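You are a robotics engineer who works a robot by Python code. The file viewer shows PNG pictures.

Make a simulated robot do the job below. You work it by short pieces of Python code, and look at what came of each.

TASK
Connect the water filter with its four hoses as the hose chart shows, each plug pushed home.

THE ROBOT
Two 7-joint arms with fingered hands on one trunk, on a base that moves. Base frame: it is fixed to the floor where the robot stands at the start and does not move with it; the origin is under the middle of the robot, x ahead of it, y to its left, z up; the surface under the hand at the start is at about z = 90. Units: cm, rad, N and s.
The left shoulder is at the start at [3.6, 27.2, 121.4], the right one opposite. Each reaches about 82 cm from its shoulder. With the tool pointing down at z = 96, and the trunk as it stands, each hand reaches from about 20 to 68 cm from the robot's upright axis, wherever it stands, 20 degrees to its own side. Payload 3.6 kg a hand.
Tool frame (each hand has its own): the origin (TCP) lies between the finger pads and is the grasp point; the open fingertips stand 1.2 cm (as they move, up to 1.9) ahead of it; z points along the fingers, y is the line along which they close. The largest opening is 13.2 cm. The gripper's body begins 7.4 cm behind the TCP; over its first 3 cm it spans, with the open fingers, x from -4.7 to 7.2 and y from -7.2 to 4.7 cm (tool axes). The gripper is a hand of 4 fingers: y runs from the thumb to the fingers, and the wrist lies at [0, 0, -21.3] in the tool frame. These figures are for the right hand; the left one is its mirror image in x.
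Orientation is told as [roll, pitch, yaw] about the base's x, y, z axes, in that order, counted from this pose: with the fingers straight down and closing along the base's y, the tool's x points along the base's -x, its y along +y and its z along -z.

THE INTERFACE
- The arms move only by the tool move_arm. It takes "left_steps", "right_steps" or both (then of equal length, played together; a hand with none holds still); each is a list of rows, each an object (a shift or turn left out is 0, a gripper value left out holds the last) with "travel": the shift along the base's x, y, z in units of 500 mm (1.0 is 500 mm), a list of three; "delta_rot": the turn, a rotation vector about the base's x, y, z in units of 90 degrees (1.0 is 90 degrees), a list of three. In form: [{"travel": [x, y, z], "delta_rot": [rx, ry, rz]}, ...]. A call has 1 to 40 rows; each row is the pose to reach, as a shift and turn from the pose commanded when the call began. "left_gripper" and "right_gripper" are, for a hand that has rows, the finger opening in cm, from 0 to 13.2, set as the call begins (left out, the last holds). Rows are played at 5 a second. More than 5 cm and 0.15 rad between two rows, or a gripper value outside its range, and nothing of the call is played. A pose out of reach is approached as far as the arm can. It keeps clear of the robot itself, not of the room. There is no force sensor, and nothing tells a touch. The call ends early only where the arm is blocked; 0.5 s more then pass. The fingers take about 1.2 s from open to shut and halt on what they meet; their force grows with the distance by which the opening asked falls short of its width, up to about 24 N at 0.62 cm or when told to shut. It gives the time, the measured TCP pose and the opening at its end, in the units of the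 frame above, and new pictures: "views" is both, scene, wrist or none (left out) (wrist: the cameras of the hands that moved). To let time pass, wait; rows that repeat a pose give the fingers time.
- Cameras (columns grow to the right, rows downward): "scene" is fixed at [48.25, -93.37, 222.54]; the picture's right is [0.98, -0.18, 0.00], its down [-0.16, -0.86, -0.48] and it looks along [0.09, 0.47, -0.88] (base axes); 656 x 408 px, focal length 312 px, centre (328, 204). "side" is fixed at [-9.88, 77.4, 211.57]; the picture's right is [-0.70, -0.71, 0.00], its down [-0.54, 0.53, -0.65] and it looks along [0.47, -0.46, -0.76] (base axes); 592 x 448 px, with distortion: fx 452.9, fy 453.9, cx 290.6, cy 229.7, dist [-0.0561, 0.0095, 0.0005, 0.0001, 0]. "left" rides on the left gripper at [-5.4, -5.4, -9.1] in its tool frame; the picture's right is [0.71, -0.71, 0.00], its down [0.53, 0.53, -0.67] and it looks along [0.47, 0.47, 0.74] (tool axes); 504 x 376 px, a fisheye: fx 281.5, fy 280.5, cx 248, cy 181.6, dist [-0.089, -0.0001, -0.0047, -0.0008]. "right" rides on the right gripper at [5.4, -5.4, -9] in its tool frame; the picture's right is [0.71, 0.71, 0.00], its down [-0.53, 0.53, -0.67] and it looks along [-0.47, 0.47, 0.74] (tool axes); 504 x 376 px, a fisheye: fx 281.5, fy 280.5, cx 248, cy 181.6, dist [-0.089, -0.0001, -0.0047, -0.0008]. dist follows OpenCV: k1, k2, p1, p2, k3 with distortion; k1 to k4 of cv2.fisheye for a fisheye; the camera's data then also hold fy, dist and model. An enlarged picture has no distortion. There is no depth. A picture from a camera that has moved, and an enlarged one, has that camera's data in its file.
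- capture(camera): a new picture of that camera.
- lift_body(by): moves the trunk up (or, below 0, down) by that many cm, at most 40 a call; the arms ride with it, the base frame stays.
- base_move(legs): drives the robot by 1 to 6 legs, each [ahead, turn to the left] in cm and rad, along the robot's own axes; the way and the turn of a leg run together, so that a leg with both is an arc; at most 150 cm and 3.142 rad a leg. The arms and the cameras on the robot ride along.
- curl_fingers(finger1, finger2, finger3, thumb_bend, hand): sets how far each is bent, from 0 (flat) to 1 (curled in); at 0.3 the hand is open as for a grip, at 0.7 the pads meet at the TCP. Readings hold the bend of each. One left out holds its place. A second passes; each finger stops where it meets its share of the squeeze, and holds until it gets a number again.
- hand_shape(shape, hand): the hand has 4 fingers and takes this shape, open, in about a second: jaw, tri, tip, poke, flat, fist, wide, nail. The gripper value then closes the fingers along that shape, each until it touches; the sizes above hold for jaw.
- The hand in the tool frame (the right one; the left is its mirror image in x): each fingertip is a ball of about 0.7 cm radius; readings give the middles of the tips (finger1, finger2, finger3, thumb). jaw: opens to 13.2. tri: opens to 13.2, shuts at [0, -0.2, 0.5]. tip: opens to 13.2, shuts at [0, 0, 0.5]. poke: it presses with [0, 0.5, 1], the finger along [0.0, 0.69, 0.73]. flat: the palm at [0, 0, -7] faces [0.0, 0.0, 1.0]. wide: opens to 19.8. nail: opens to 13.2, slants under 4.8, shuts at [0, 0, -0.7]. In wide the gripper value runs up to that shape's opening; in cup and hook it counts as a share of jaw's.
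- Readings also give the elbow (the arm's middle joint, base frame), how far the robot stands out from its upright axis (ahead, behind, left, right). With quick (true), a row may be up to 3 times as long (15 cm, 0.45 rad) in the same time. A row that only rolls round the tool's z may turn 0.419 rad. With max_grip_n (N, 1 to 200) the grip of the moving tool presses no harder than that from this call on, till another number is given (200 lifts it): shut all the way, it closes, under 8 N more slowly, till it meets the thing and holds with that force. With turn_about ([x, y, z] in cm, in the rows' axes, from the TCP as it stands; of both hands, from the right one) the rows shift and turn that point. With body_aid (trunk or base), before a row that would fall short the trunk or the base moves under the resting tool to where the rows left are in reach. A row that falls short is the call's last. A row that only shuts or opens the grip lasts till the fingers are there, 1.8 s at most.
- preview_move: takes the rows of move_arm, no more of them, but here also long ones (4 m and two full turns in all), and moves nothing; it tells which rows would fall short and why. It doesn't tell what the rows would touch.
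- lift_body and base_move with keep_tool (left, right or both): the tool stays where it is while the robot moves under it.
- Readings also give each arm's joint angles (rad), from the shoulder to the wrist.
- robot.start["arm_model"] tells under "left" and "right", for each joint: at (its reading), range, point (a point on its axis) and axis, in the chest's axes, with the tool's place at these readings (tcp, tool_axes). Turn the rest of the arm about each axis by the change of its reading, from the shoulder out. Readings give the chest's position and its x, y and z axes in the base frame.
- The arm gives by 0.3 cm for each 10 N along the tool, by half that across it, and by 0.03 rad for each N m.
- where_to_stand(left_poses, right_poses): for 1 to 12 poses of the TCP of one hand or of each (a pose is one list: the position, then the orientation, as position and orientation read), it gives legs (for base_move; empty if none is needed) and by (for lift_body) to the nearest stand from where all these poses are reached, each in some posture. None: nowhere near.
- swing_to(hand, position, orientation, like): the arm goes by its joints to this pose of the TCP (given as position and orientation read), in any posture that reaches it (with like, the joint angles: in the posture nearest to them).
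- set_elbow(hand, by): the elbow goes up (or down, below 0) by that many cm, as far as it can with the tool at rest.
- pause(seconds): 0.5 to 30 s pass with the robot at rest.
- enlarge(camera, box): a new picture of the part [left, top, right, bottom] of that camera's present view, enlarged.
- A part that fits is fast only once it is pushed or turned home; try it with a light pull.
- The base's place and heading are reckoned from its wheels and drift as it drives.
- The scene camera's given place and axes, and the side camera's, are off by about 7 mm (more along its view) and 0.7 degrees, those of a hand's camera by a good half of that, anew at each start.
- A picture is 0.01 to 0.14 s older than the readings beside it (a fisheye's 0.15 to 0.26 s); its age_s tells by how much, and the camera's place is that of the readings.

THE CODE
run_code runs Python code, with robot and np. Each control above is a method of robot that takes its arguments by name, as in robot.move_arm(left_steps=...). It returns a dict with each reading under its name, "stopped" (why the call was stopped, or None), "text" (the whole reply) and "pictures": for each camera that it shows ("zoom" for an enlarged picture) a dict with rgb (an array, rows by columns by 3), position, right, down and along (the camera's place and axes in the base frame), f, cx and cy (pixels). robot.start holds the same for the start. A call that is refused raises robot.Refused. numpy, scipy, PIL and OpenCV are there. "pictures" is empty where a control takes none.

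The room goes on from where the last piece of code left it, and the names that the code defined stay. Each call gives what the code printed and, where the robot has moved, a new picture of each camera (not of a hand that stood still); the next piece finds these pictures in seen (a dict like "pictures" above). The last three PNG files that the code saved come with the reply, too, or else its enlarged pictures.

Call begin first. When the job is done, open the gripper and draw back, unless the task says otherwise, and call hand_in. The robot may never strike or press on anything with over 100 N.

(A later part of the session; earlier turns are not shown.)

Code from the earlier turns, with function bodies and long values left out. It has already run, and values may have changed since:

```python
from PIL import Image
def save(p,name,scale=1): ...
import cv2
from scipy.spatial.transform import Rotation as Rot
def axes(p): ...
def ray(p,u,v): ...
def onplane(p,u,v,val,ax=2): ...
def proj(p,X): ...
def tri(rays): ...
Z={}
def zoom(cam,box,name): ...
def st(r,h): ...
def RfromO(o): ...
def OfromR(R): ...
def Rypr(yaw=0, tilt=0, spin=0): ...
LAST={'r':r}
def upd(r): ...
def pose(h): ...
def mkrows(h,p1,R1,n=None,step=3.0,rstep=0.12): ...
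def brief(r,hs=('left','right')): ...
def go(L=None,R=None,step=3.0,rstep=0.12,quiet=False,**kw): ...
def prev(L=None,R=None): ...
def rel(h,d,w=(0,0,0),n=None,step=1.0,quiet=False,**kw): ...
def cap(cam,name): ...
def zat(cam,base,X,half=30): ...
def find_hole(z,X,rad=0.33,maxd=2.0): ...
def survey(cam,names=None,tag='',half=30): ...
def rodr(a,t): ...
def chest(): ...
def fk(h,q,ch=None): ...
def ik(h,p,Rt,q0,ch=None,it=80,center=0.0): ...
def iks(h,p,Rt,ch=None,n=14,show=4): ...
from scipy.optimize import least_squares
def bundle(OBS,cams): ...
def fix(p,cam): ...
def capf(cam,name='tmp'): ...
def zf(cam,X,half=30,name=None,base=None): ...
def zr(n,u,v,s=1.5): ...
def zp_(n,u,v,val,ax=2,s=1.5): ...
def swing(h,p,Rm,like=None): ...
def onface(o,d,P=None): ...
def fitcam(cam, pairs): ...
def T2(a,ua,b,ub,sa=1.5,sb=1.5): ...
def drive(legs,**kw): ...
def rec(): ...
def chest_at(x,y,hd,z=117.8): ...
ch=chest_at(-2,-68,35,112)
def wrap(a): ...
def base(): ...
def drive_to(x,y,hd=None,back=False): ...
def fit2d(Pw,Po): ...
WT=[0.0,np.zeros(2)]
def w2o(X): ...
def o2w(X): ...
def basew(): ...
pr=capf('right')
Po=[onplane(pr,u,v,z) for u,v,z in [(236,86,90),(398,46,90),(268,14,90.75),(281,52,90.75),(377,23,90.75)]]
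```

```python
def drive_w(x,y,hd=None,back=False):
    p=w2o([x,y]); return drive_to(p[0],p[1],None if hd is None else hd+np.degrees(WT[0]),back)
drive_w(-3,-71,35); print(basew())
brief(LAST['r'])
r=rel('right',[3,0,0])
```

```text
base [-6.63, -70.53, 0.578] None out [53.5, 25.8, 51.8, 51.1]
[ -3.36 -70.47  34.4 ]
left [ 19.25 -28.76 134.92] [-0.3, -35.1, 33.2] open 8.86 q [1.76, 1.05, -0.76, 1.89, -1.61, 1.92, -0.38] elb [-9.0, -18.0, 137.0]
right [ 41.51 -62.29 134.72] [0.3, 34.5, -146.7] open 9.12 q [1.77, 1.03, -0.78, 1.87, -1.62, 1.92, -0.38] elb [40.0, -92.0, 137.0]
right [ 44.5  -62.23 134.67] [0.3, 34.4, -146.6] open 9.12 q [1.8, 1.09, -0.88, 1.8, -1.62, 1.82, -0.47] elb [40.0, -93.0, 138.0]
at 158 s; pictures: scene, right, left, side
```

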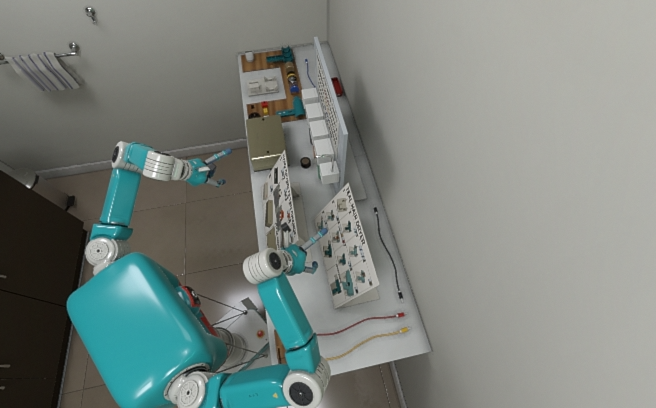

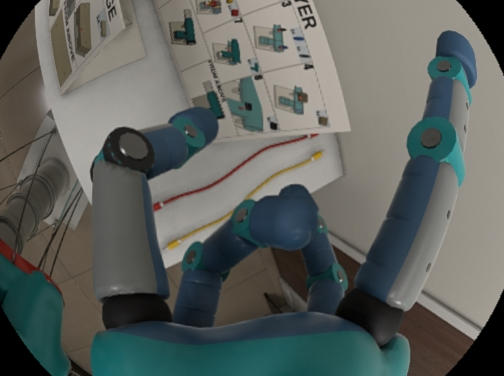

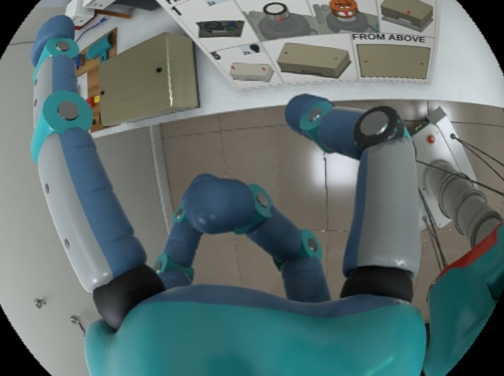

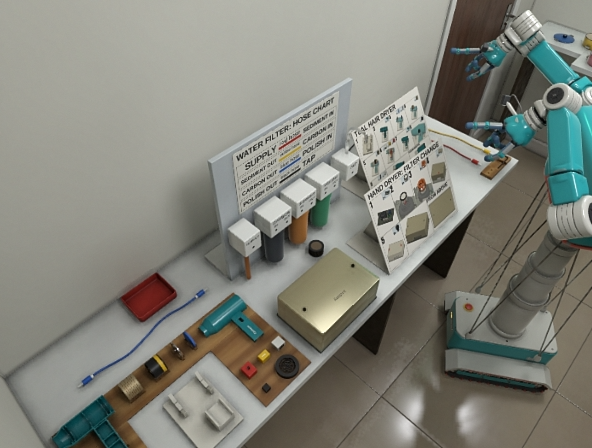

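```python
def RW(yaw,tilt,h,roll=0):
    # plug direction yaw (odometry frame), tilt, roll about the plug axis (+ leans the hand to the right)
    Rz=Rot.from_euler('z',yaw,degrees=True).as_matrix()
    return Rz@Rot.from_euler('x',roll,degrees=True).as_matrix()@Rypr(0,tilt,180 if h=='right' else 0)
go(R=(w2o([58,-85,128]),RW(5,37,'right')))
r=upd(robot.lift_body(by=-10)); brief(r)
go(R=(w2o([76,-84,103]),RW(5,37,'right')))
upd(robot.pause(seconds=0.5))
zf('right',w2o([81.8,-77,90.75]),50,'g1')
```

```text
right [ 54.43 -86.43 128.2 ] [-0.3, 36.9, -174.9] open 9.12 q [1.51, 1.79, -0.94, 2.04, -1.64, 1.6, -0.48] elb [32.0, -113.0, 135.0]
left [ 19.07 -28.94 125.06] [-0.3, -35.2, 33.2] open 8.86 q [1.78, 1.06, -0.74, 1.91, -1.61, 1.93, -0.36] elb [-8.0, -18.0, 127.0]
right [ 54.36 -86.64 118.1 ] [-0.4, 37.0, -175.0] open 9.12 q [1.13, 1.76, -0.47, 2.04, -1.66, 1.69, -0.48] elb [33.0, -113.0, 123.0]
right [ 72.46 -85.64 102.9 ] [0.5, 36.8, -174.9] open 9.12 q [0.99, 1.39, -0.7, 1.48, -2.05, 1.32, -0.76] elb [39.0, -106.0, 115.0]
at 165 s; pictures: scene, right, left, side, g1.png
```

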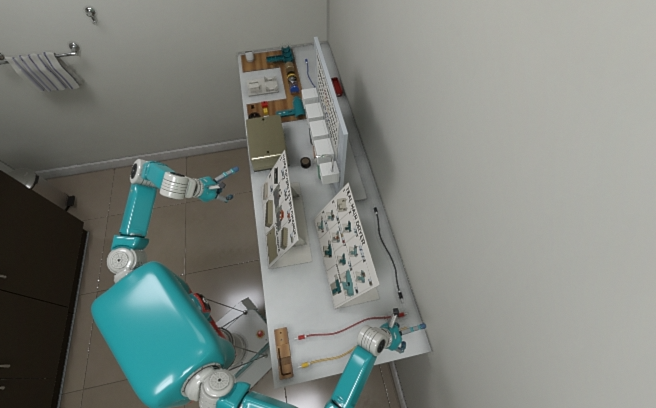

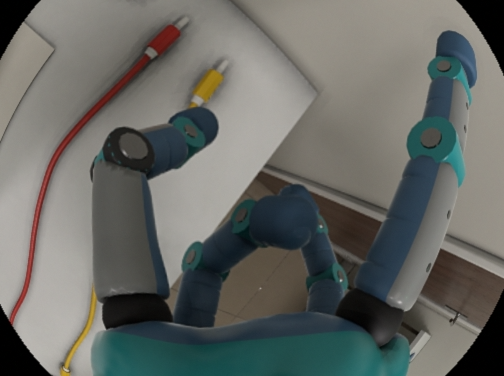

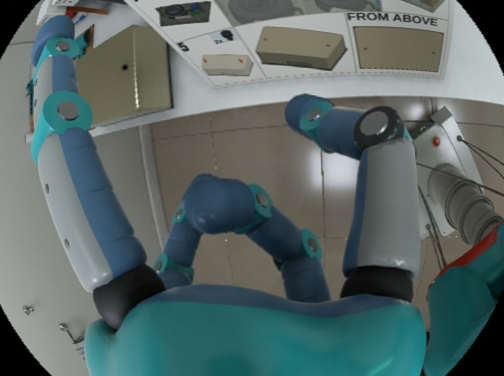

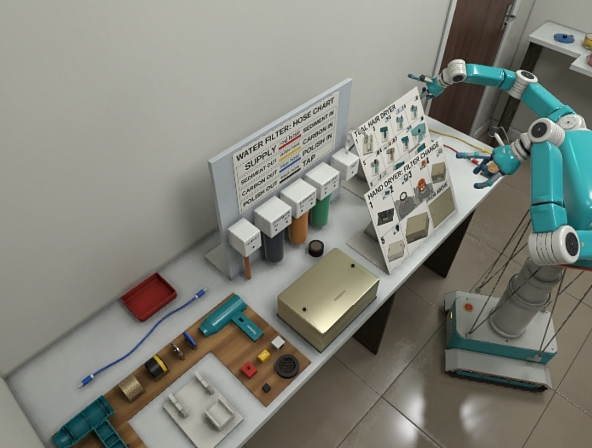

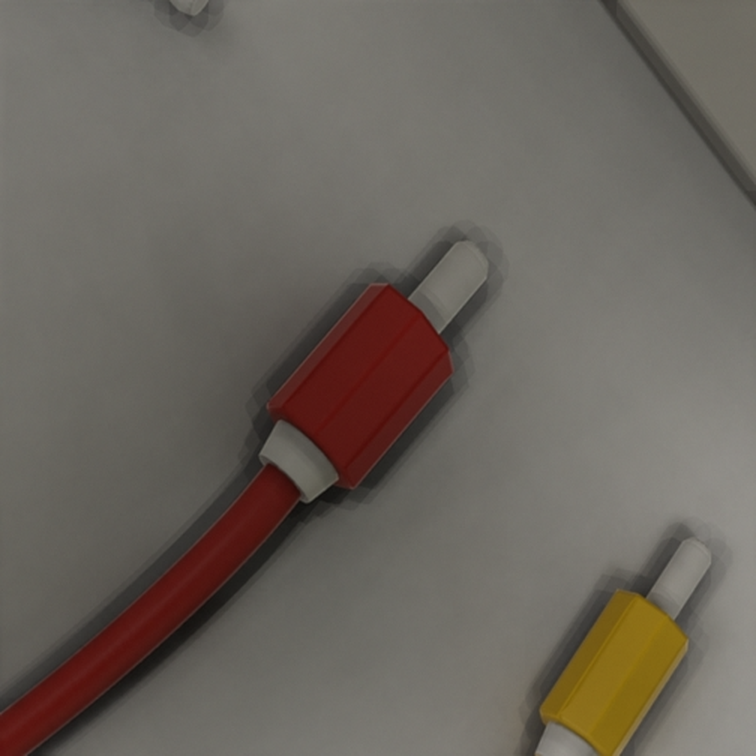

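```python
PL=dict(af=1.5,L=2.6,stem=1.6,rs=0.32)
def frame(d,roll=0):
    d=np.array(d,float); d/=np.linalg.norm(d); s=np.cross([0,0,1.],d)
    if np.linalg.norm(s)<1e-3: s=np.array([0,1.,0])
    s/=np.linalg.norm(s); u=np.cross(d,s); return np.array([d,s*np.cos(roll)+u*np.sin(roll),u*np.cos(roll)-s*np.sin(roll)]).T
def ring(a,r,n,ph=0): t=np.arange(n)*2*np.pi/n+ph; return np.c_[np.full(n,a),r*np.cos(t),r*np.sin(t)]
def parts(pl=None):
    pl=pl or PL; R=pl['af']/2/np.cos(np.pi/8); h=pl['L']/2
    return dict(body=np.r_[ring(-h,R,8,np.pi/8),ring(h,R,8,np.pi/8)],stem=np.r_[ring(h,pl['rs'],24),ring(h+pl['stem']-0.18,pl['rs'],24),ring(h+pl['stem'],0.21,24)],collar=np.r_[ring(-h,0.55,24),ring(-h-0.6,0.46,24)])
def cmask(rgb,col):
    a=np.array(rgb).astype(float); R,G,B=a[...,0],a[...,1],a[...,2]
    if col=='red': m=(R>1.55*G+4)&(R>1.5*B)
    elif col=='yellow': m=(R>1.7*B+6)&(G>1.5*B+4)
    elif col=='blue': m=(B>1.75*R+4)&(B>1.55*G)
    elif col=='black': m=a.max(2)<0.33*np.median(a.max(2))
    return cv2.morphologyEx(m.astype(np.uint8),cv2.MORPH_OPEN,np.ones((3,3),np.uint8))
DIRS=np.c_[np.cos(np.arange(36)*np.pi/18),np.sin(np.arange(36)*np.pi/18)]
def body_pts(z,X,col):
    m=cmask(z['rgb'],col); s=z['f']/((X-z['position'])@z['along'])
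    k=int(0.85*s)|1; mo=cv2.morphologyEx(m,cv2.MORPH_OPEN,cv2.getStructuringElement(cv2.MORPH_ELLIPSE,(k,k)))
    n,lab,stt,cen=cv2.connectedComponentsWithStats(mo); uv=proj(z,X)[0]
    i=1+np.argmin(np.linalg.norm(cen[1:]-uv,axis=1)); k2=int(0.5*s)|1
    mm=cv2.dilate((lab==i).astype(np.uint8),cv2.getStructuringElement(cv2.MORPH_ELLIPSE,(k2,k2)))&m
    n,lab,stt,cen=cv2.connectedComponentsWithStats(mm); ys,xs=np.nonzero(lab==1+np.argmax(stt[1:,4])); return np.c_[xs,ys]+0.5,s
def dirv(yaw,pit=0): y,p=np.radians(yaw),np.radians(pit); return np.array([np.cos(y)*np.cos(p),np.sin(y)*np.cos(p),np.sin(p)])
def fit_lying(zs,X,yaw,col,zfree=False,sizefree=False):
    X=np.array(X,float); D=[]
    for z in zs:
        pts,s=body_pts(z,X,col); D.append(((pts@DIRS.T).max(0)+0.5,s))
    def res(x):
        pl=dict(PL,af=x[5],L=x[6]); B=parts(pl)['body']@frame(dirv(x[3]),x[4]).T+x[:3]; out=[]
        for z,(sup,s) in zip(zs,D): out+=list(((proj(z,B)@DIRS.T).max(0)-sup)/s/0.02)
        return np.r_[out,(x[2]-X[2])/(1 if zfree else 0.003),x[4]/0.05,(x[5]-PL['af'])/(0.3 if sizefree else 0.002),(x[6]-PL['L'])/(0.3 if sizefree else 0.002)]
    s=least_squares(res,np.r_[X,yaw,0,PL['af'],PL['L']],loss='soft_l1'); x=s.x
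    print('plug',x[:3],'yaw %.1f roll %.1f af %.2f L %.2f rms %.3f'%(x[3],np.degrees(x[4]),x[5],x[6],np.sqrt((s.fun[:-4]**2).mean())*0.02)); return x[:3],x[3]
def overlay(z,name,plugs=(),pts=(),sc=1.5,gain=1.0):
    im=np.clip(cv2.resize(np.array(z['rgb']).astype(np.uint8),None,fx=sc,fy=sc,interpolation=cv2.INTER_CUBIC).astype(float)*gain,0,255).astype(np.uint8)
    for c,F in plugs:
        for k,P in parts().items():
            uv=proj(z,P@F.T+c)*sc-0.5; h=cv2.convexHull(np.round(uv*16).astype(np.int32)); cv2.polylines(im,[h],True,(0,255,0),1,cv2.LINE_AA,4)
    for X in pts:
        u,v=proj(z,X)[0]*sc-0.5; cv2.drawMarker(im,(int(round(u)),int(round(v))),(255,0,255),cv2.MARKER_CROSS,12,1)
    Image.fromarray(im).save(name+'.png')
c,yw=fit_lying([Z['g1']],w2o([81.8,-77,90.75]),5,'red'); print(o2w(c))
za=zf('right',c,26)
pr=capf('right'); print('table corner',onplane(pr,318,92,90),'back edge',onplane(pr,240,6,90),'sign foot',onplane(pr,55,45,90))
go(R=(c+[-1.5,-1,6],RW(yw,37,'right'))); upd(robot.pause(seconds=0.5))
zb=zf('right',c,36)
c,yw=fit_lying([za,zb],c,yw,'red',zfree=True,sizefree=True)
overlay(zb,'o1',[(c,frame(dirv(yw)))])
```

```text
plug [ 77.8  -77.85  90.75] yaw 0.1 roll -2.2 af 1.47 L 2.59 rms 0.047
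[ 81.21 -75.89  90.75]
table corner [ 85.91 -92.47  90.  ] back edge [ 85.82 -80.07  90.  ] sign foot [ 71.52 -69.7   90.  ]
right [ 76.1  -78.99  96.7 ] [0.1, 36.7, -179.9] open 9.12 q [1.09, 1.1, -0.81, 1.2, -2.24, 1.27, -0.68] elb [42.0, -99.0, 111.0]
plug [ 78.23 -77.9   90.55] yaw -2.6 roll -12.7 af 1.55 L 1.94 rms 0.477
at 166 s; pictures: scene, right, side, o1.png
```

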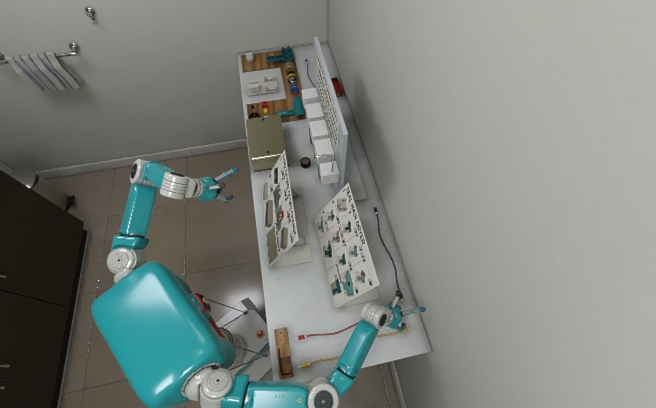

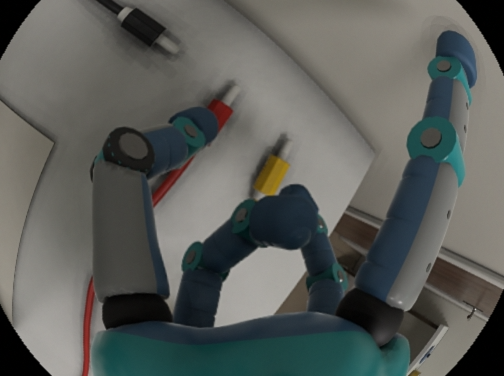

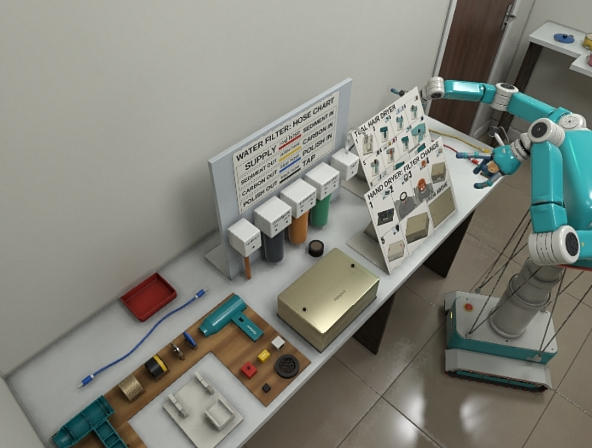

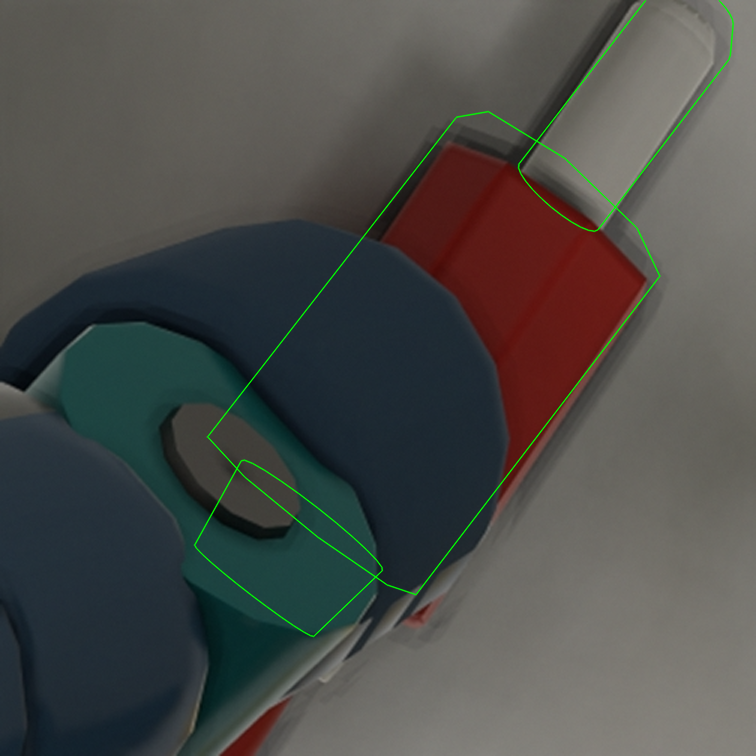

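```python
c,yw=fit_lying([za],[77.8,-77.85,90.75],0,'red')
c2,yw2=fit_lying([za],[77.8,-77.85,90.75],0,'red',sizefree=True)
overlay(za,'o1',[(c,frame(dirv(yw)))]);overlay(zb,'o2',[(c,frame(dirv(yw)))])
def tips(h,r=None):
    r=r or LAST['r']; p=np.array(r[h+'_position']); Rm=RfromO(r[h+'_orientation']); return np.array(r[h+'_fingertips'])@Rm.T+p
print(tips('right'),LAST['r']['right_fingertips'])
zf('scene',[72,-72,108],30,'s2')
```

```text
plug [ 77.8  -77.84  90.75] yaw 0.2 roll -0.2 af 1.49 L 2.60 rms 0.046
plug [ 77.8  -77.84  90.75] yaw 0.1 roll -7.0 af 1.44 L 2.53 rms 0.018
[[ 83.26 -78.9  103.72]
 [ 76.44 -81.94  96.17]
 [ 75.12 -78.95 100.87]
 [ 76.46 -76.14  96.23]] [[9.98, -0.06, -1.32], [-0.01, 2.98, 0.62], [1.76, -0.01, -3.93], [0.04, -2.82, 0.58]]
at 166 s; pictures: o1.png, o2.png, s2.png
```

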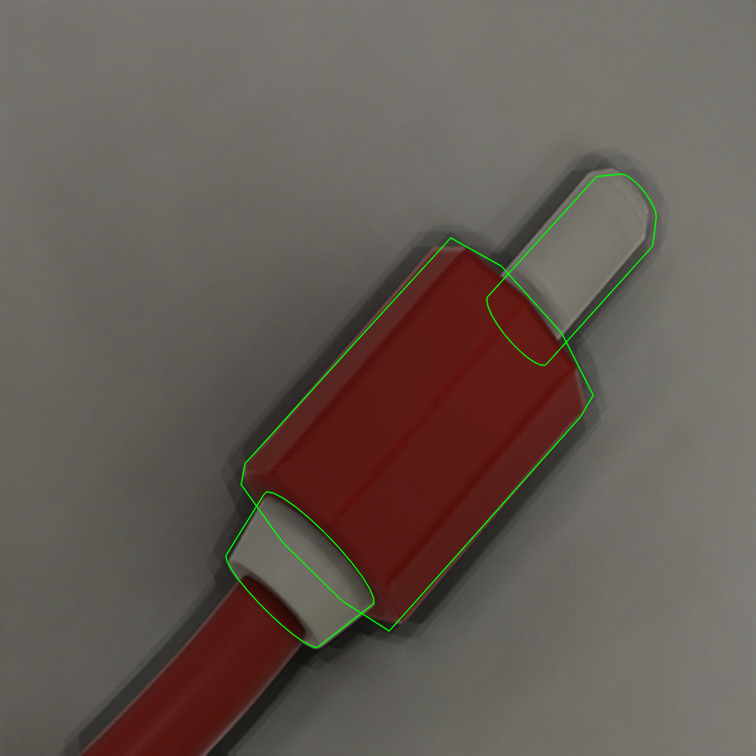

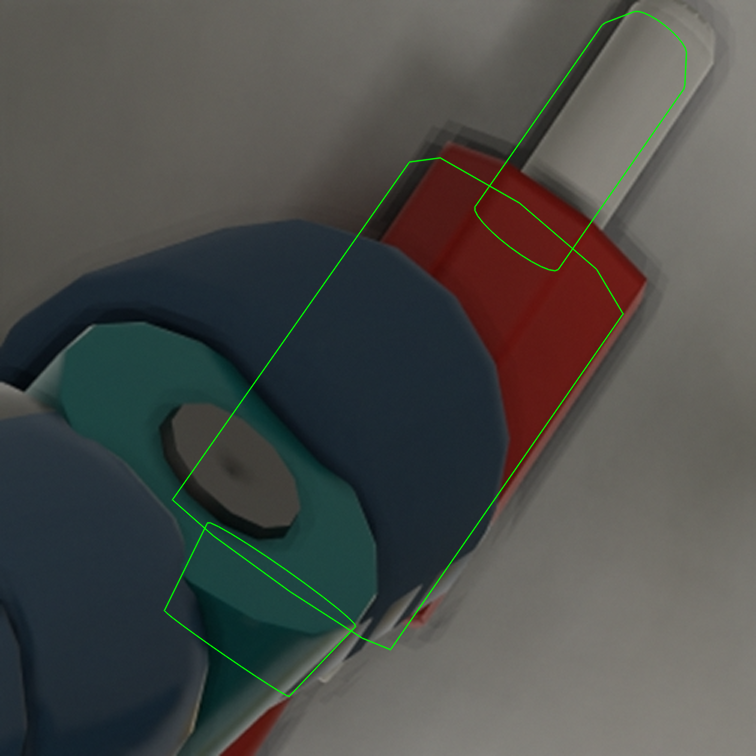

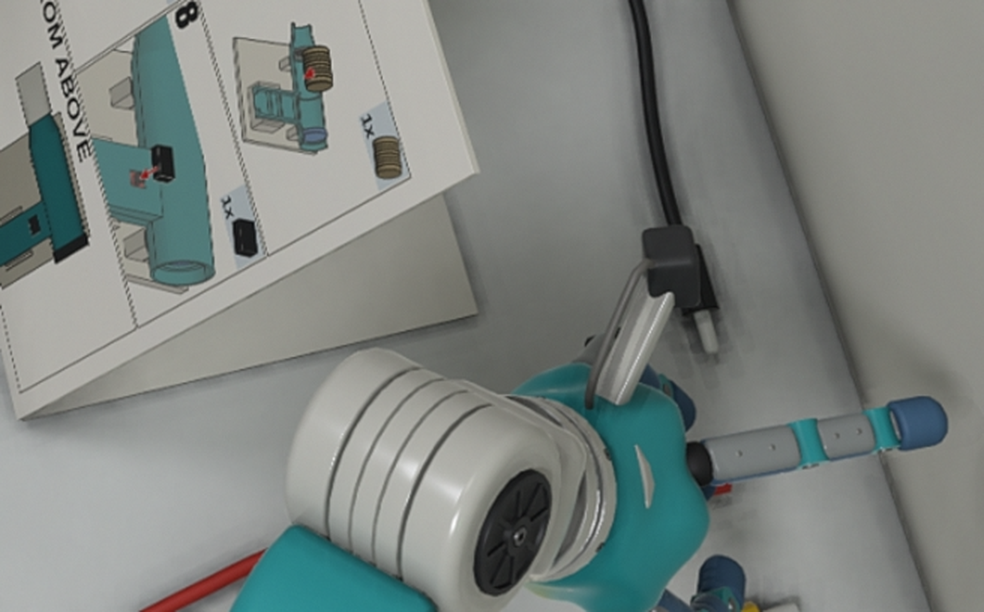

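```python
PL['af']=1.46; PL['L']=2.56
zb2=zf('right',c,36); print(zb['position'],zb2['position'],zb['along'],zb2['along'],base())
overlay(zb2,'o2',[(c,frame(dirv(yw)))])
go(R=(c+[-0.7,0,3],RW(yw,37,'right')),step=1.5); upd(robot.pause(seconds=1)); print(base())
zc=zf('right',c,42)
overlay(zc,'o1',[(c,frame(dirv(yw)))])
```

```text
[ 75.25 -73.42 107.17] [ 75.25 -73.42 107.17] [ 0.06 -0.48 -0.88] [ 0.06 -0.48 -0.88] [ -6.63 -70.53   0.58]
right [ 77.18 -77.73  93.77] [0.3, 37.2, -179.3] open 9.12 q [1.08, 1.03, -0.83, 1.11, -2.27, 1.2, -0.69] elb [43.0, -97.0, 109.0]
[ -6.63 -70.53   0.58]
at 168 s; pictures: scene, right, side, o2.png, o1.png
```

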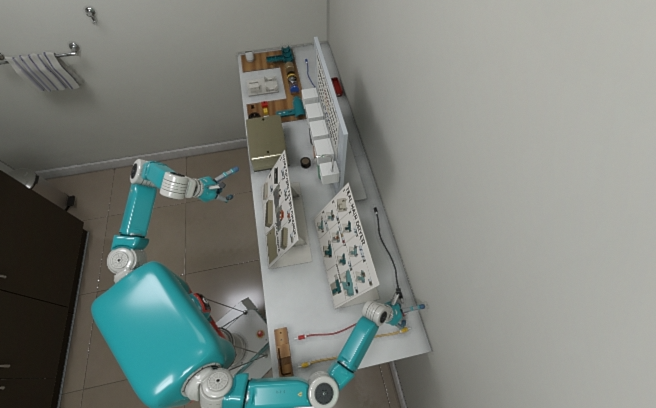

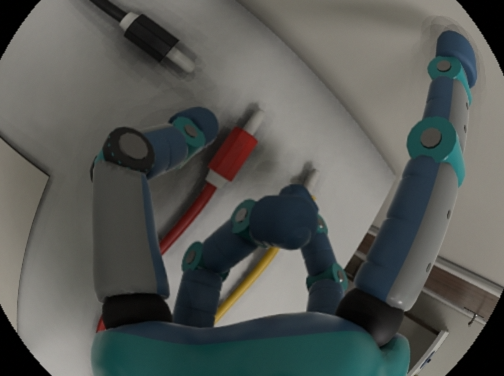

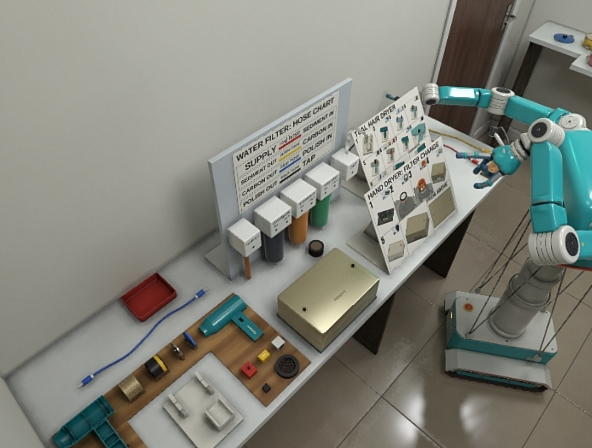

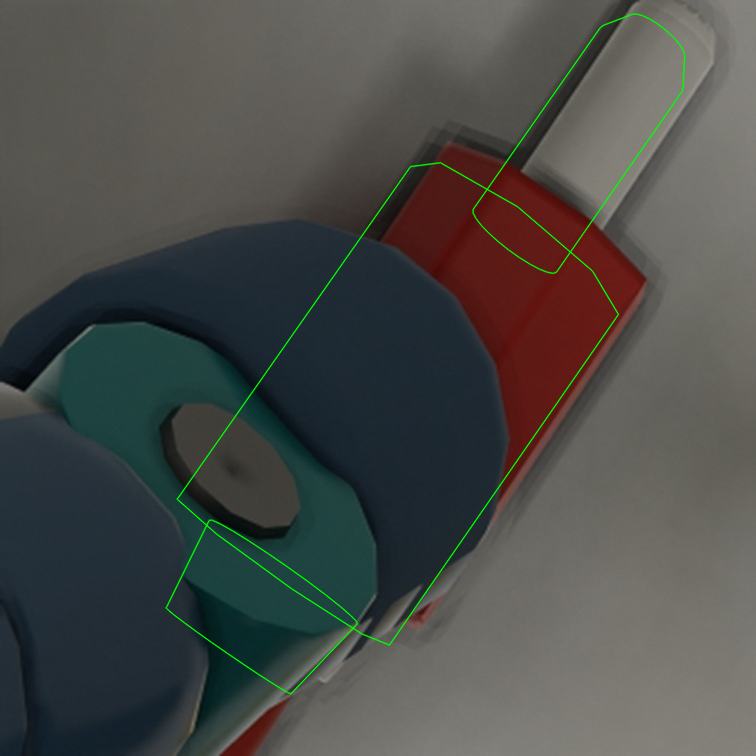

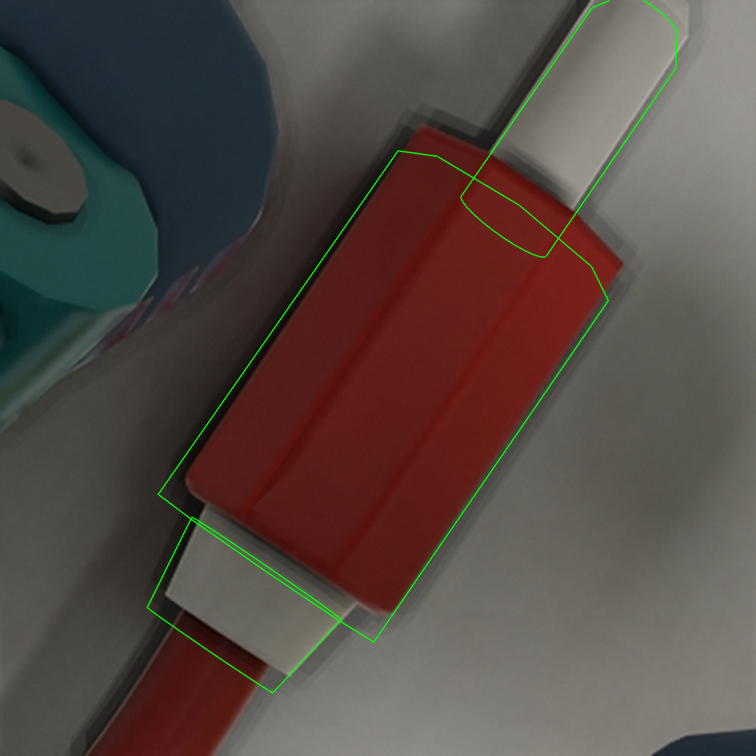

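```python
def fit_lying(zs,X,yaw,col,zfree=False,sizefree=False):
    X=np.array(X,float); D=[]
    for z in zs:
        pts,s=body_pts(z,X,col); D.append(((pts@DIRS.T).max(0)+0.5,s))
    def res(x):
        pl=dict(PL,af=x[5],L=x[6]); B=parts(pl)['body']@frame(dirv(x[3]),x[4]).T+x[:3]; out=[]
        for z,(sup,s) in zip(zs,D): out+=list(((proj(z,B)@DIRS.T).max(0)-sup)/s/0.02)
        return np.r_[out,(x[2]-X[2])/(1 if zfree else 0.003),x[4]/5,(x[5]-PL['af'])/(0.3 if sizefree else 0.002),(x[6]-PL['L'])/(0.3 if sizefree else 0.002)]
    s=min((least_squares(res,np.r_[X,yaw,r0,PL['af'],PL['L']],loss='soft_l1') for r0 in (0,0.26,-0.26)),key=lambda s:s.cost); x=s.x
    print('plug',x[:3],'yaw %.1f roll %.1f af %.2f L %.2f rms %.3f'%(x[3],np.degrees(x[4]),x[5],x[6],np.sqrt((s.fun[:-4]**2).mean())*0.02)); return x[:3],x[3],x[4]
c,yw,ro=fit_lying([zc],c,0,'red',sizefree=True)
fit_lying([za],c,0,'red',sizefree=True)
fit_lying([Z['bl1']],[67.75,42.66,90.75],-88,'blue',sizefree=True);fit_lying([Z['bl2']],[67.75,42.66,90.75],-88,'blue',sizefree=True)
overlay(zc,'o1',[(c,frame(dirv(yw),ro))],gain=1.5)
zf('right',[80.3,-70,90.7],40,'g2')
```

```text
plug [ 77.97 -77.84  90.75] yaw 0.9 roll -22.2 af 1.46 L 2.56 rms 0.008
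plug [ 77.8  -77.83  90.75] yaw 1.0 roll -21.2 af 1.43 L 2.54 rms 0.009
plug [67.74 42.77 90.75] yaw -88.7 roll -25.1 af 1.36 L 2.51 rms 0.027
plug [67.77 42.57 90.75] yaw -88.5 roll 21.0 af 1.45 L 2.55 rms 0.009
at 168 s; pictures: o1.png, g2.png
```

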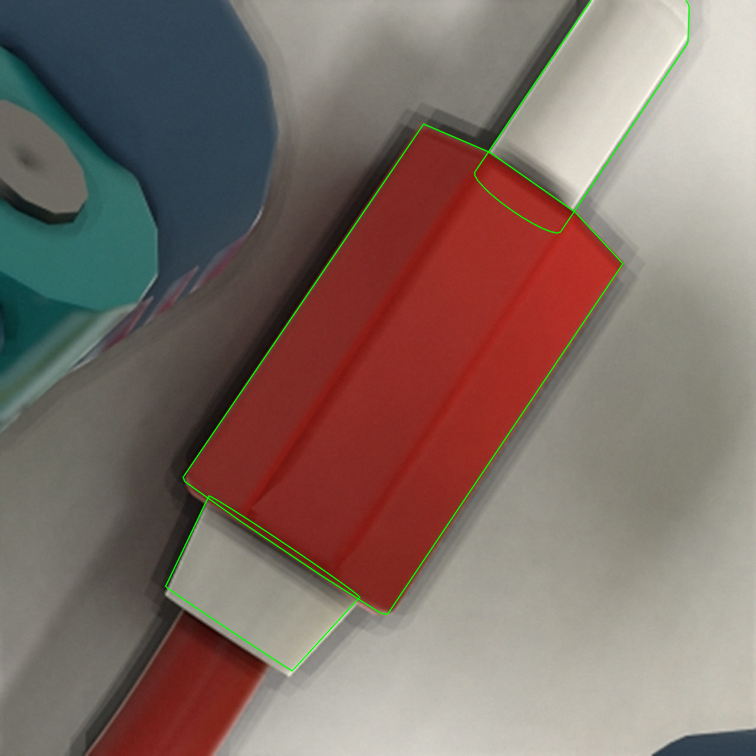

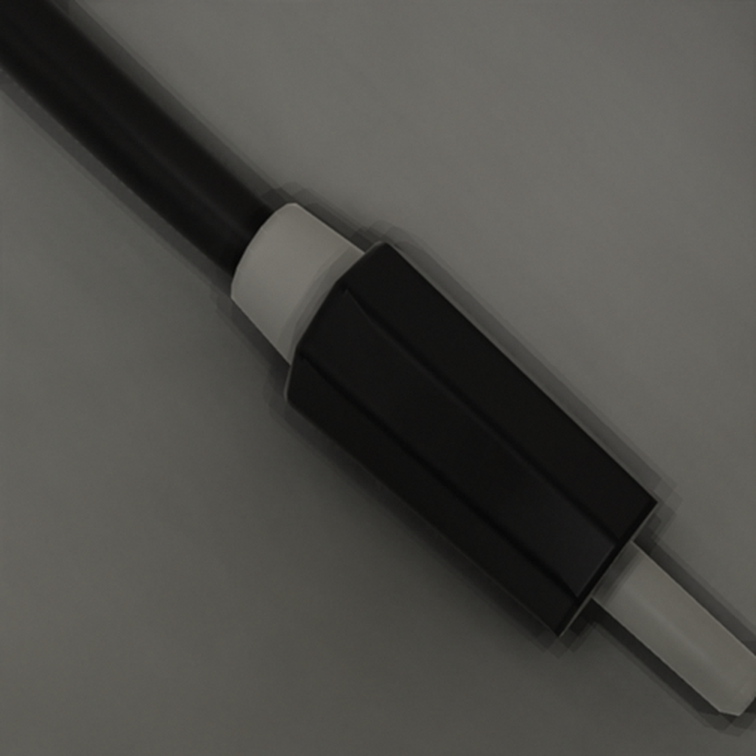

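```python
PL['af']=1.47; PL['L']=2.58
def grasp_pose(c,yw,h,tilt,back=0.35,dz=0.12):
    Rm=RW(yw,tilt,h); return np.array(c)-back*dirv(yw)+[0,0,dz]-0.45*Rm[:,2],Rm
c[2]=90.8
p,Rm=grasp_pose(c,yw,'right',37)
go(R=(p+[0,0,0.8],Rm),step=0.8)
go(R=(p,Rm),step=0.4); print('want',p,tips('right'))
zg=zf('right',c,60); overlay(zg,'o1',[(c,frame(dirv(yw),ro))],gain=1.3)
r=upd(robot.curl_fingers(finger2=0.8,thumb_bend=0.8,hand='right')); st(r,'right')
r=upd(robot.pause(seconds=1)); st(r,'right'); print(tips('right'))
zg=zf('right',c,60); overlay(zg,'o2',[(c,frame(dirv(yw),ro))],gain=1.3)
```

```text
right [ 77.39 -77.89  92.1 ] [-0.2, 36.9, -179.6] open 9.12 q [1.06, 1.02, -0.84, 1.09, -2.27, 1.17, -0.69] elb [43.0, -97.0, 109.0]
right [ 77.33 -77.96  91.36] [-0.1, 36.8, -179.0] open 9.12 q [1.05, 1.02, -0.84, 1.08, -2.28, 1.15, -0.69] elb [42.0, -97.0, 109.0]
want [ 77.35 -77.85  91.28] [[ 84.53 -77.78  98.39]
 [ 77.74 -80.93  90.86]
 [ 76.39 -77.97  95.56]
 [ 77.66 -75.13  90.92]]
right pos [ 77.3  -77.84  91.43] ori [-0.004, 0.643, -3.127] open 8.64 bend [0.0, 0.6, 1.0, 0.76] stopped None
   tips [[9.98, -0.06, -1.32], [0.07, 2.27, 0.62], [1.76, -0.01, -3.93], [-0.02, 0.08, -0.04]]
right pos [ 77.29 -77.87  91.44] ori [-0.002, 0.643, -3.127] open 8.64 bend [0.0, 0.6, 1.0, 0.75] stopped None
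   tips [[9.98, -0.06, -1.32], [-0.02, 2.16, 0.61], [1.76, -0.01, -3.93], [-0.02, 0.08, -0.04]]
[[ 84.48 -77.71  98.48]
 [ 77.67 -80.02  90.94]
 [ 76.34 -77.88  95.64]
 [ 77.25 -77.95  91.46]]
at 173 s; pictures: scene, right, side, o1.png, o2.png
```

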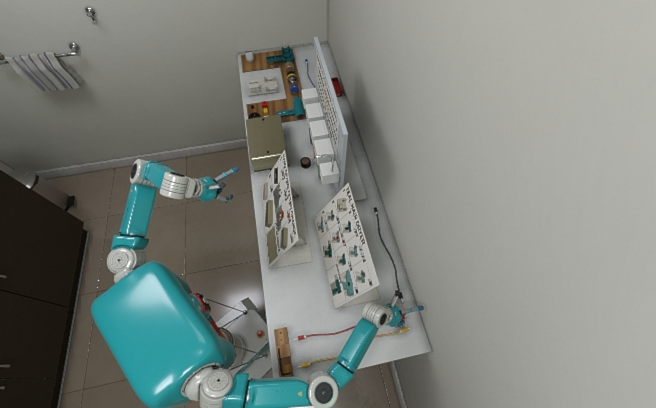

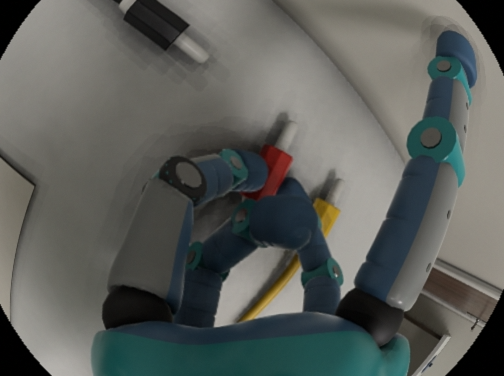

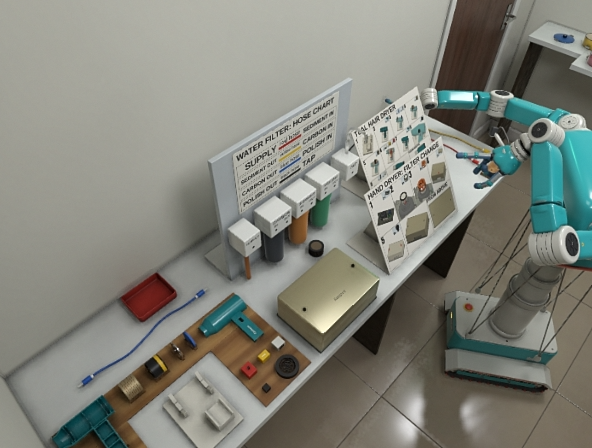

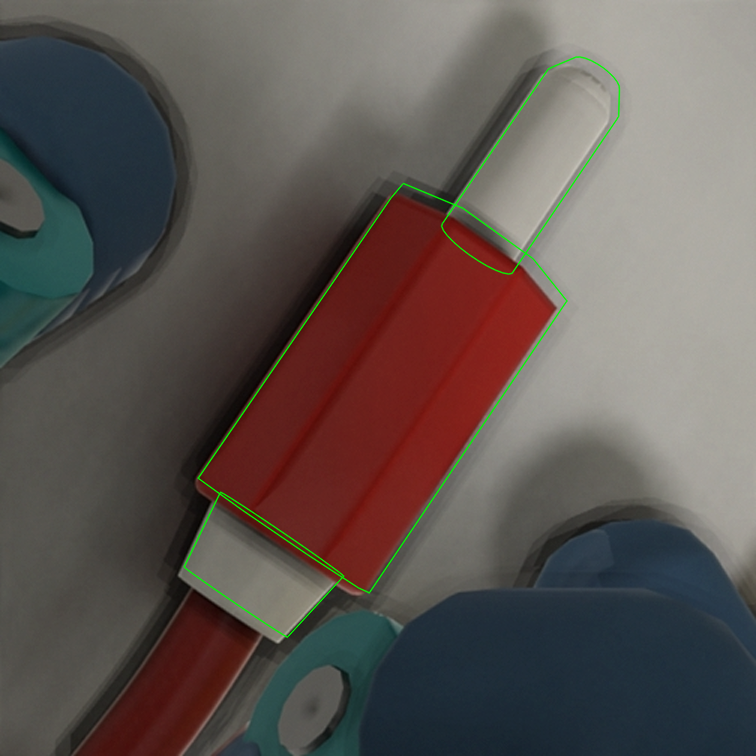

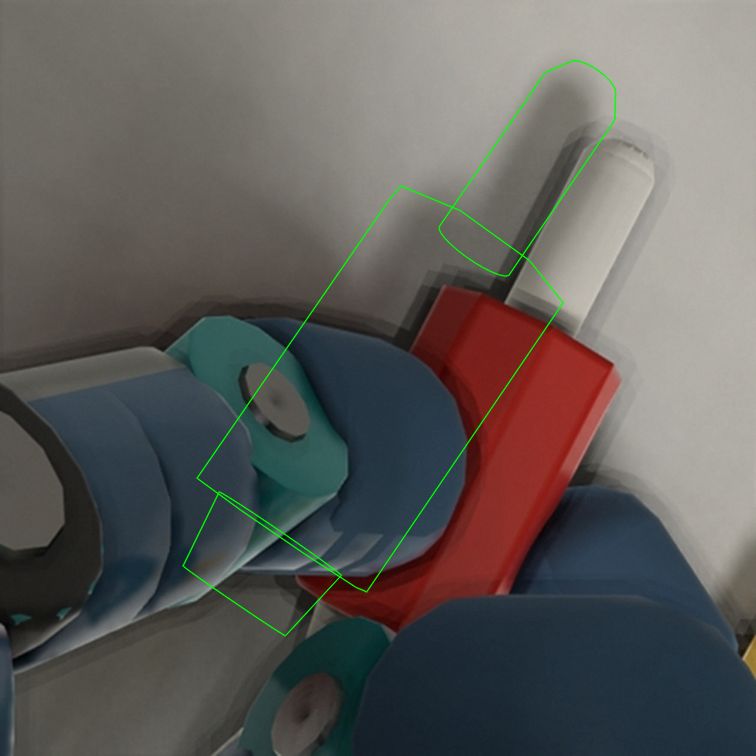

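```python
r=upd(robot.curl_fingers(finger2=0.56,thumb_bend=0.58,hand='right')); st(r,'right')
rel('right',[0,0,0.5]); upd(robot.pause(seconds=0.5)); print(tips('right'))
zg=zf('right',c+[0,-0.5,0],60); overlay(zg,'o1',[(c,frame(dirv(yw),ro))],gain=1.3)
```

```text
right pos [ 77.39 -78.    91.37] ori [-0.001, 0.642, -3.126] open 8.94 bend [0.0, 0.56, 1.0, 0.57] stopped None
   tips [[9.98, -0.06, -1.32], [-0.02, 3.07, 0.46], [1.76, -0.01, -3.93], [-0.07, -2.56, 0.3]]
right [ 77.31 -78.04  91.79] [-0.1, 37.0, -179.1] open 9.12 q [1.06, 1.02, -0.84, 1.09, -2.27, 1.16, -0.69] elb [42.0, -97.0, 109.0]
[[ 84.51 -77.87  98.83]
 [ 77.64 -81.1   91.4 ]
 [ 76.37 -78.05  95.98]
 [ 77.55 -75.26  91.37]]
at 175 s; pictures: scene, right, side, o1.png
```

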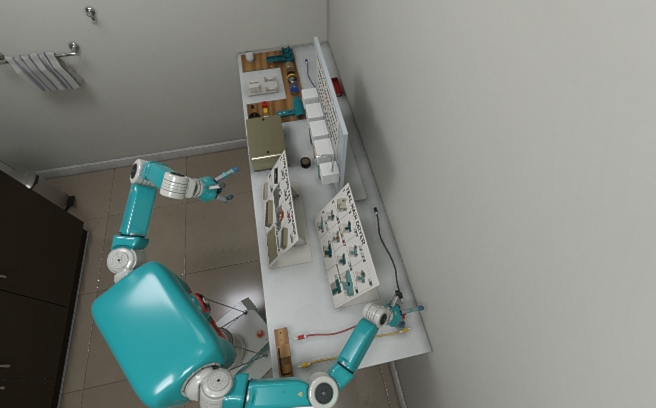

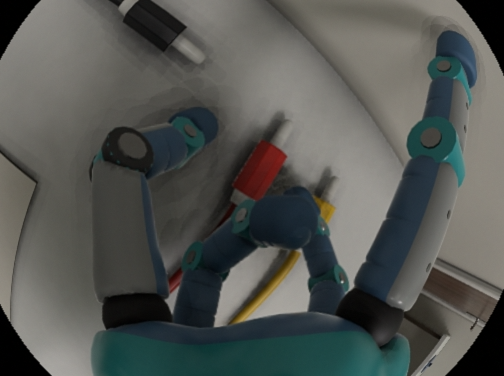

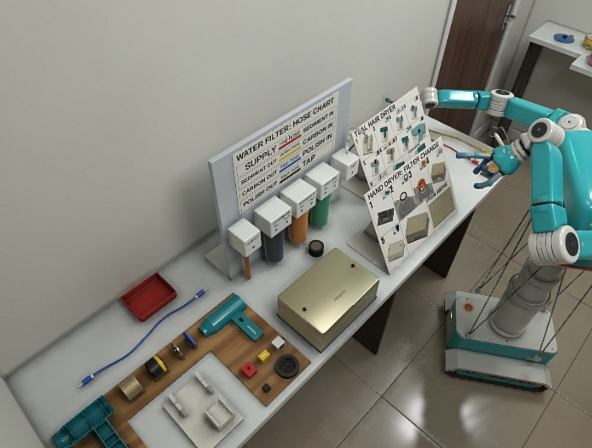

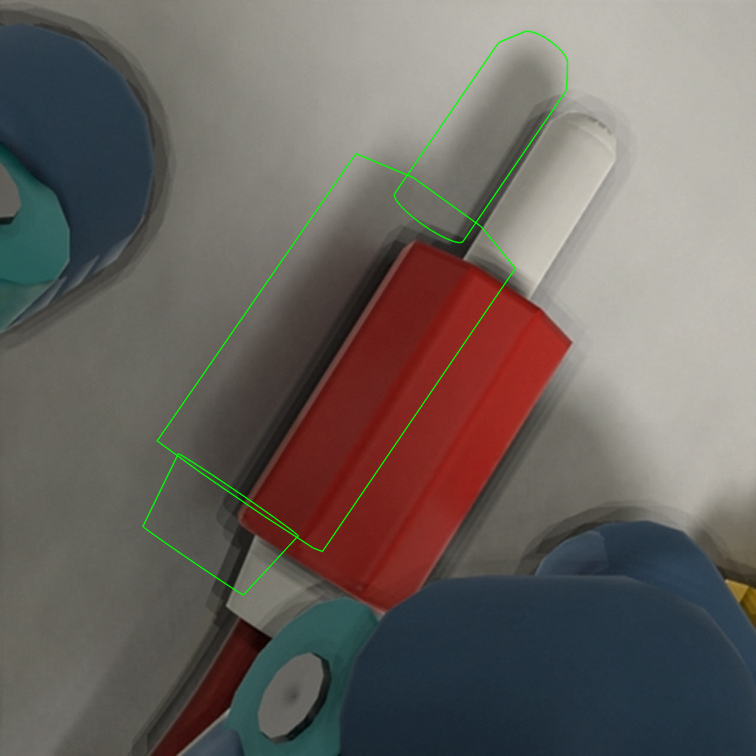

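```python
c,yw,ro=fit_lying([zg],c+[0,-1,0],0,'red')
p,Rm=grasp_pose(c,yw,'right',37,dz=0.2)
r=upd(robot.curl_fingers(finger2=0.6,thumb_bend=0.6,hand='right')); st(r,'right')
go(R=(p+[0,0,0.4],Rm),step=0.4)
r=upd(robot.curl_fingers(finger2=0.62,thumb_bend=0.62,hand='right')); st(r,'right')
go(R=(p,Rm),step=0.3); print('want',p,tips('right')[[1,3]])
for b in (0.64,0.66,0.69,0.72):
    r=upd(robot.curl_fingers(finger2=b,thumb_bend=b,hand='right')); print(b,r['right_bend'],r['right_fingertips'][1],r['right_fingertips'][3],r['right_position'])
zg=zf('right',c,60); overlay(zg,'o2',[(c,frame(dirv(yw),ro))],gain=1.3)
```

```text
plug [ 77.84 -78.7   90.8 ] yaw 0.5 roll 14.5 af 1.47 L 2.58 rms 0.052
right pos [ 77.32 -78.03  91.77] ori [-0.002, 0.645, -3.126] open 8.99 bend [0.0, 0.6, 1.0, 0.6] stopped None
   tips [[9.98, -0.06, -1.32], [0.02, 2.43, 0.46], [1.76, -0.01, -3.93], [-0.03, -2.32, 0.5]]
right [ 77.23 -78.59  91.8 ] [-0.1, 37.3, -179.6] open 8.99 q [1.04, 1.04, -0.84, 1.11, -2.28, 1.16, -0.68] elb [42.0, -98.0, 109.0]
right pos [ 77.2  -78.54  91.86] ori [-0.001, 0.651, -3.134] open 8.92 bend [0.0, 0.62, 1.0, 0.62] stopped None
   tips [[9.98, -0.06, -1.32], [0.01, 2.02, 0.5], [1.76, -0.01, -3.93], [0.02, -2.04, 0.5]]
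right [ 77.24 -78.75  91.38] [-0.1, 36.8, -179.5] open 8.92 q [1.04, 1.04, -0.84, 1.1, -2.27, 1.15, -0.68] elb [42.0, -97.0, 109.0]
want [ 77.22 -78.71  91.36] [[ 77.57 -80.77  90.98]
 [ 77.54 -76.71  90.99]]
0.64 [0.0, 0.64, 1.0, 0.65] [-0.08, 1.75, 0.44] [-0.01, -1.32, 0.2] [77.24, -78.73, 91.37]
0.66 [0.0, 0.65, 1.0, 0.66] [-0.04, 1.45, 0.62] [-0.1, -0.89, -0.11] [77.22, -78.75, 91.34]
0.69 [0.0, 0.59, 1.0, 0.76] [0.0, 2.19, 1.08] [-0.05, 0.15, -0.03] [77.17, -78.62, 91.79]
0.72 [0.0, 0.68, 1.0, 0.33] [0.03, 1.01, 0.65] [0.01, -1.48, 0.79] [77.2, -78.8, 91.42]
at 183 s; pictures: scene, right, side, o2.png
```

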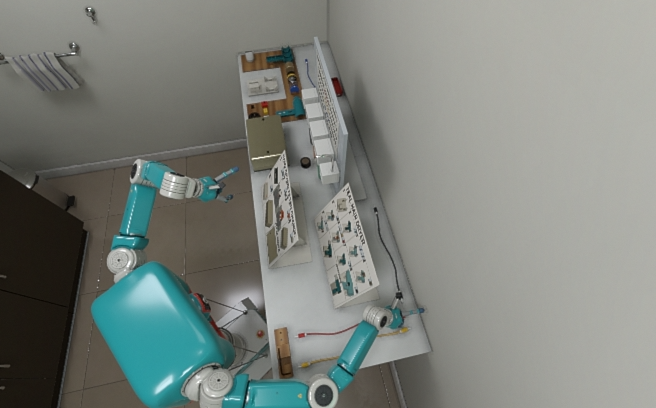

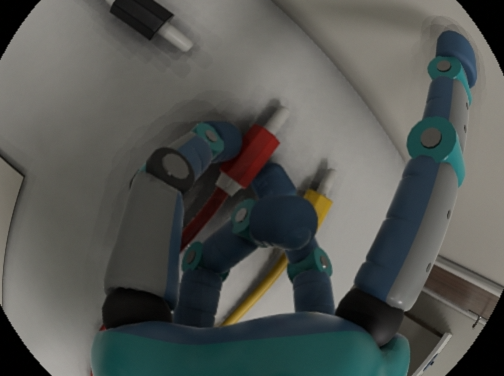

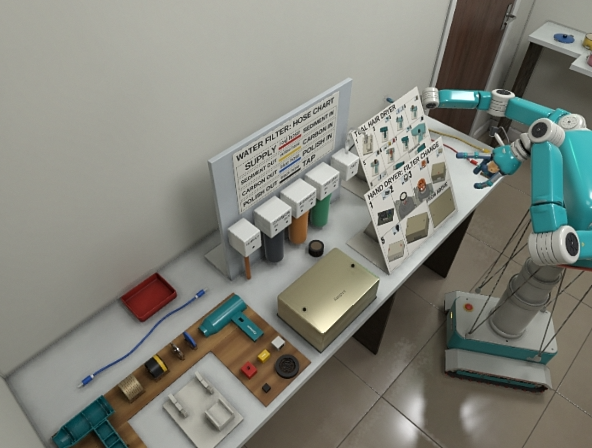

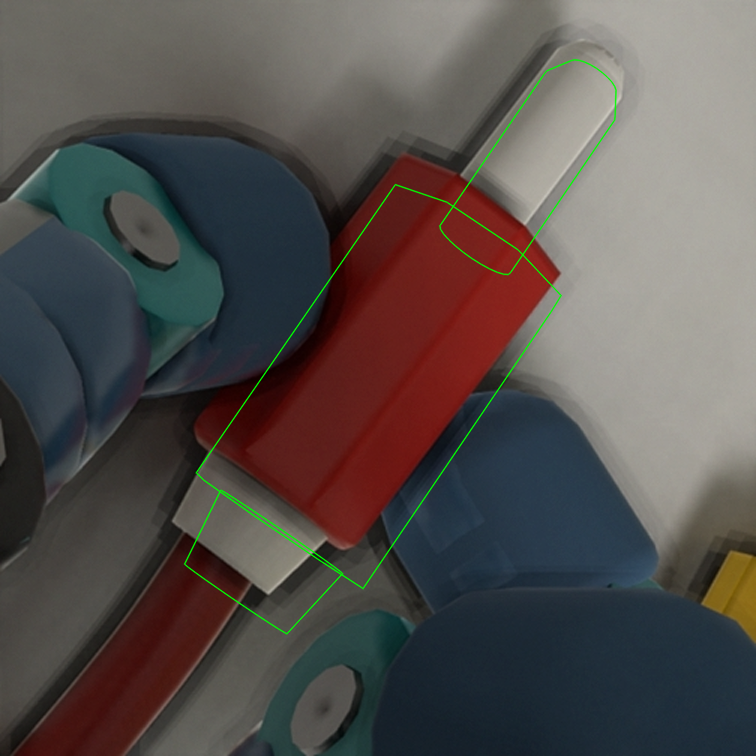

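```python
def fing(h): r=LAST['r']; print(r[h+'_bend'],r[h+'_fingertips'][1],r[h+'_fingertips'][3])
upd(robot.pause(seconds=1)); fing('right')
rel('right',[-0.5,-0.3,3],step=0.5); fing('right')
rel('right',[-3,-3,7],step=1); upd(robot.pause(seconds=1)); fing('right')
p,Rm=pose('right')
zg=zf('right',p+dirv(0)*0.8,60,'g1')
zf('scene',o2w(p),25,'s2')
```

```text
[0.0, 0.68, 1.0, 0.33] [0.0, 0.93, 0.65] [0.01, -1.48, 0.79]
right [ 76.69 -79.06  94.34] [-0.1, 36.8, -179.5] open 8.96 q [1.07, 1.08, -0.83, 1.16, -2.24, 1.21, -0.69] elb [42.0, -98.0, 110.0]
[0.0, 0.7, 1.0, 0.33] [-0.03, 0.72, 0.49] [-0.02, -1.64, 0.89]
right [ 73.68 -81.92 101.44] [-0.1, 36.8, -179.5] open 8.96 q [1.07, 1.26, -0.77, 1.38, -2.15, 1.35, -0.66] elb [41.0, -103.0, 113.0]
[0.0, 0.7, 1.0, 0.33] [-0.03, 0.72, 0.49] [-0.06, -1.83, 0.86]
at 190 s; pictures: scene, right, side, g1.png, s2.png
```

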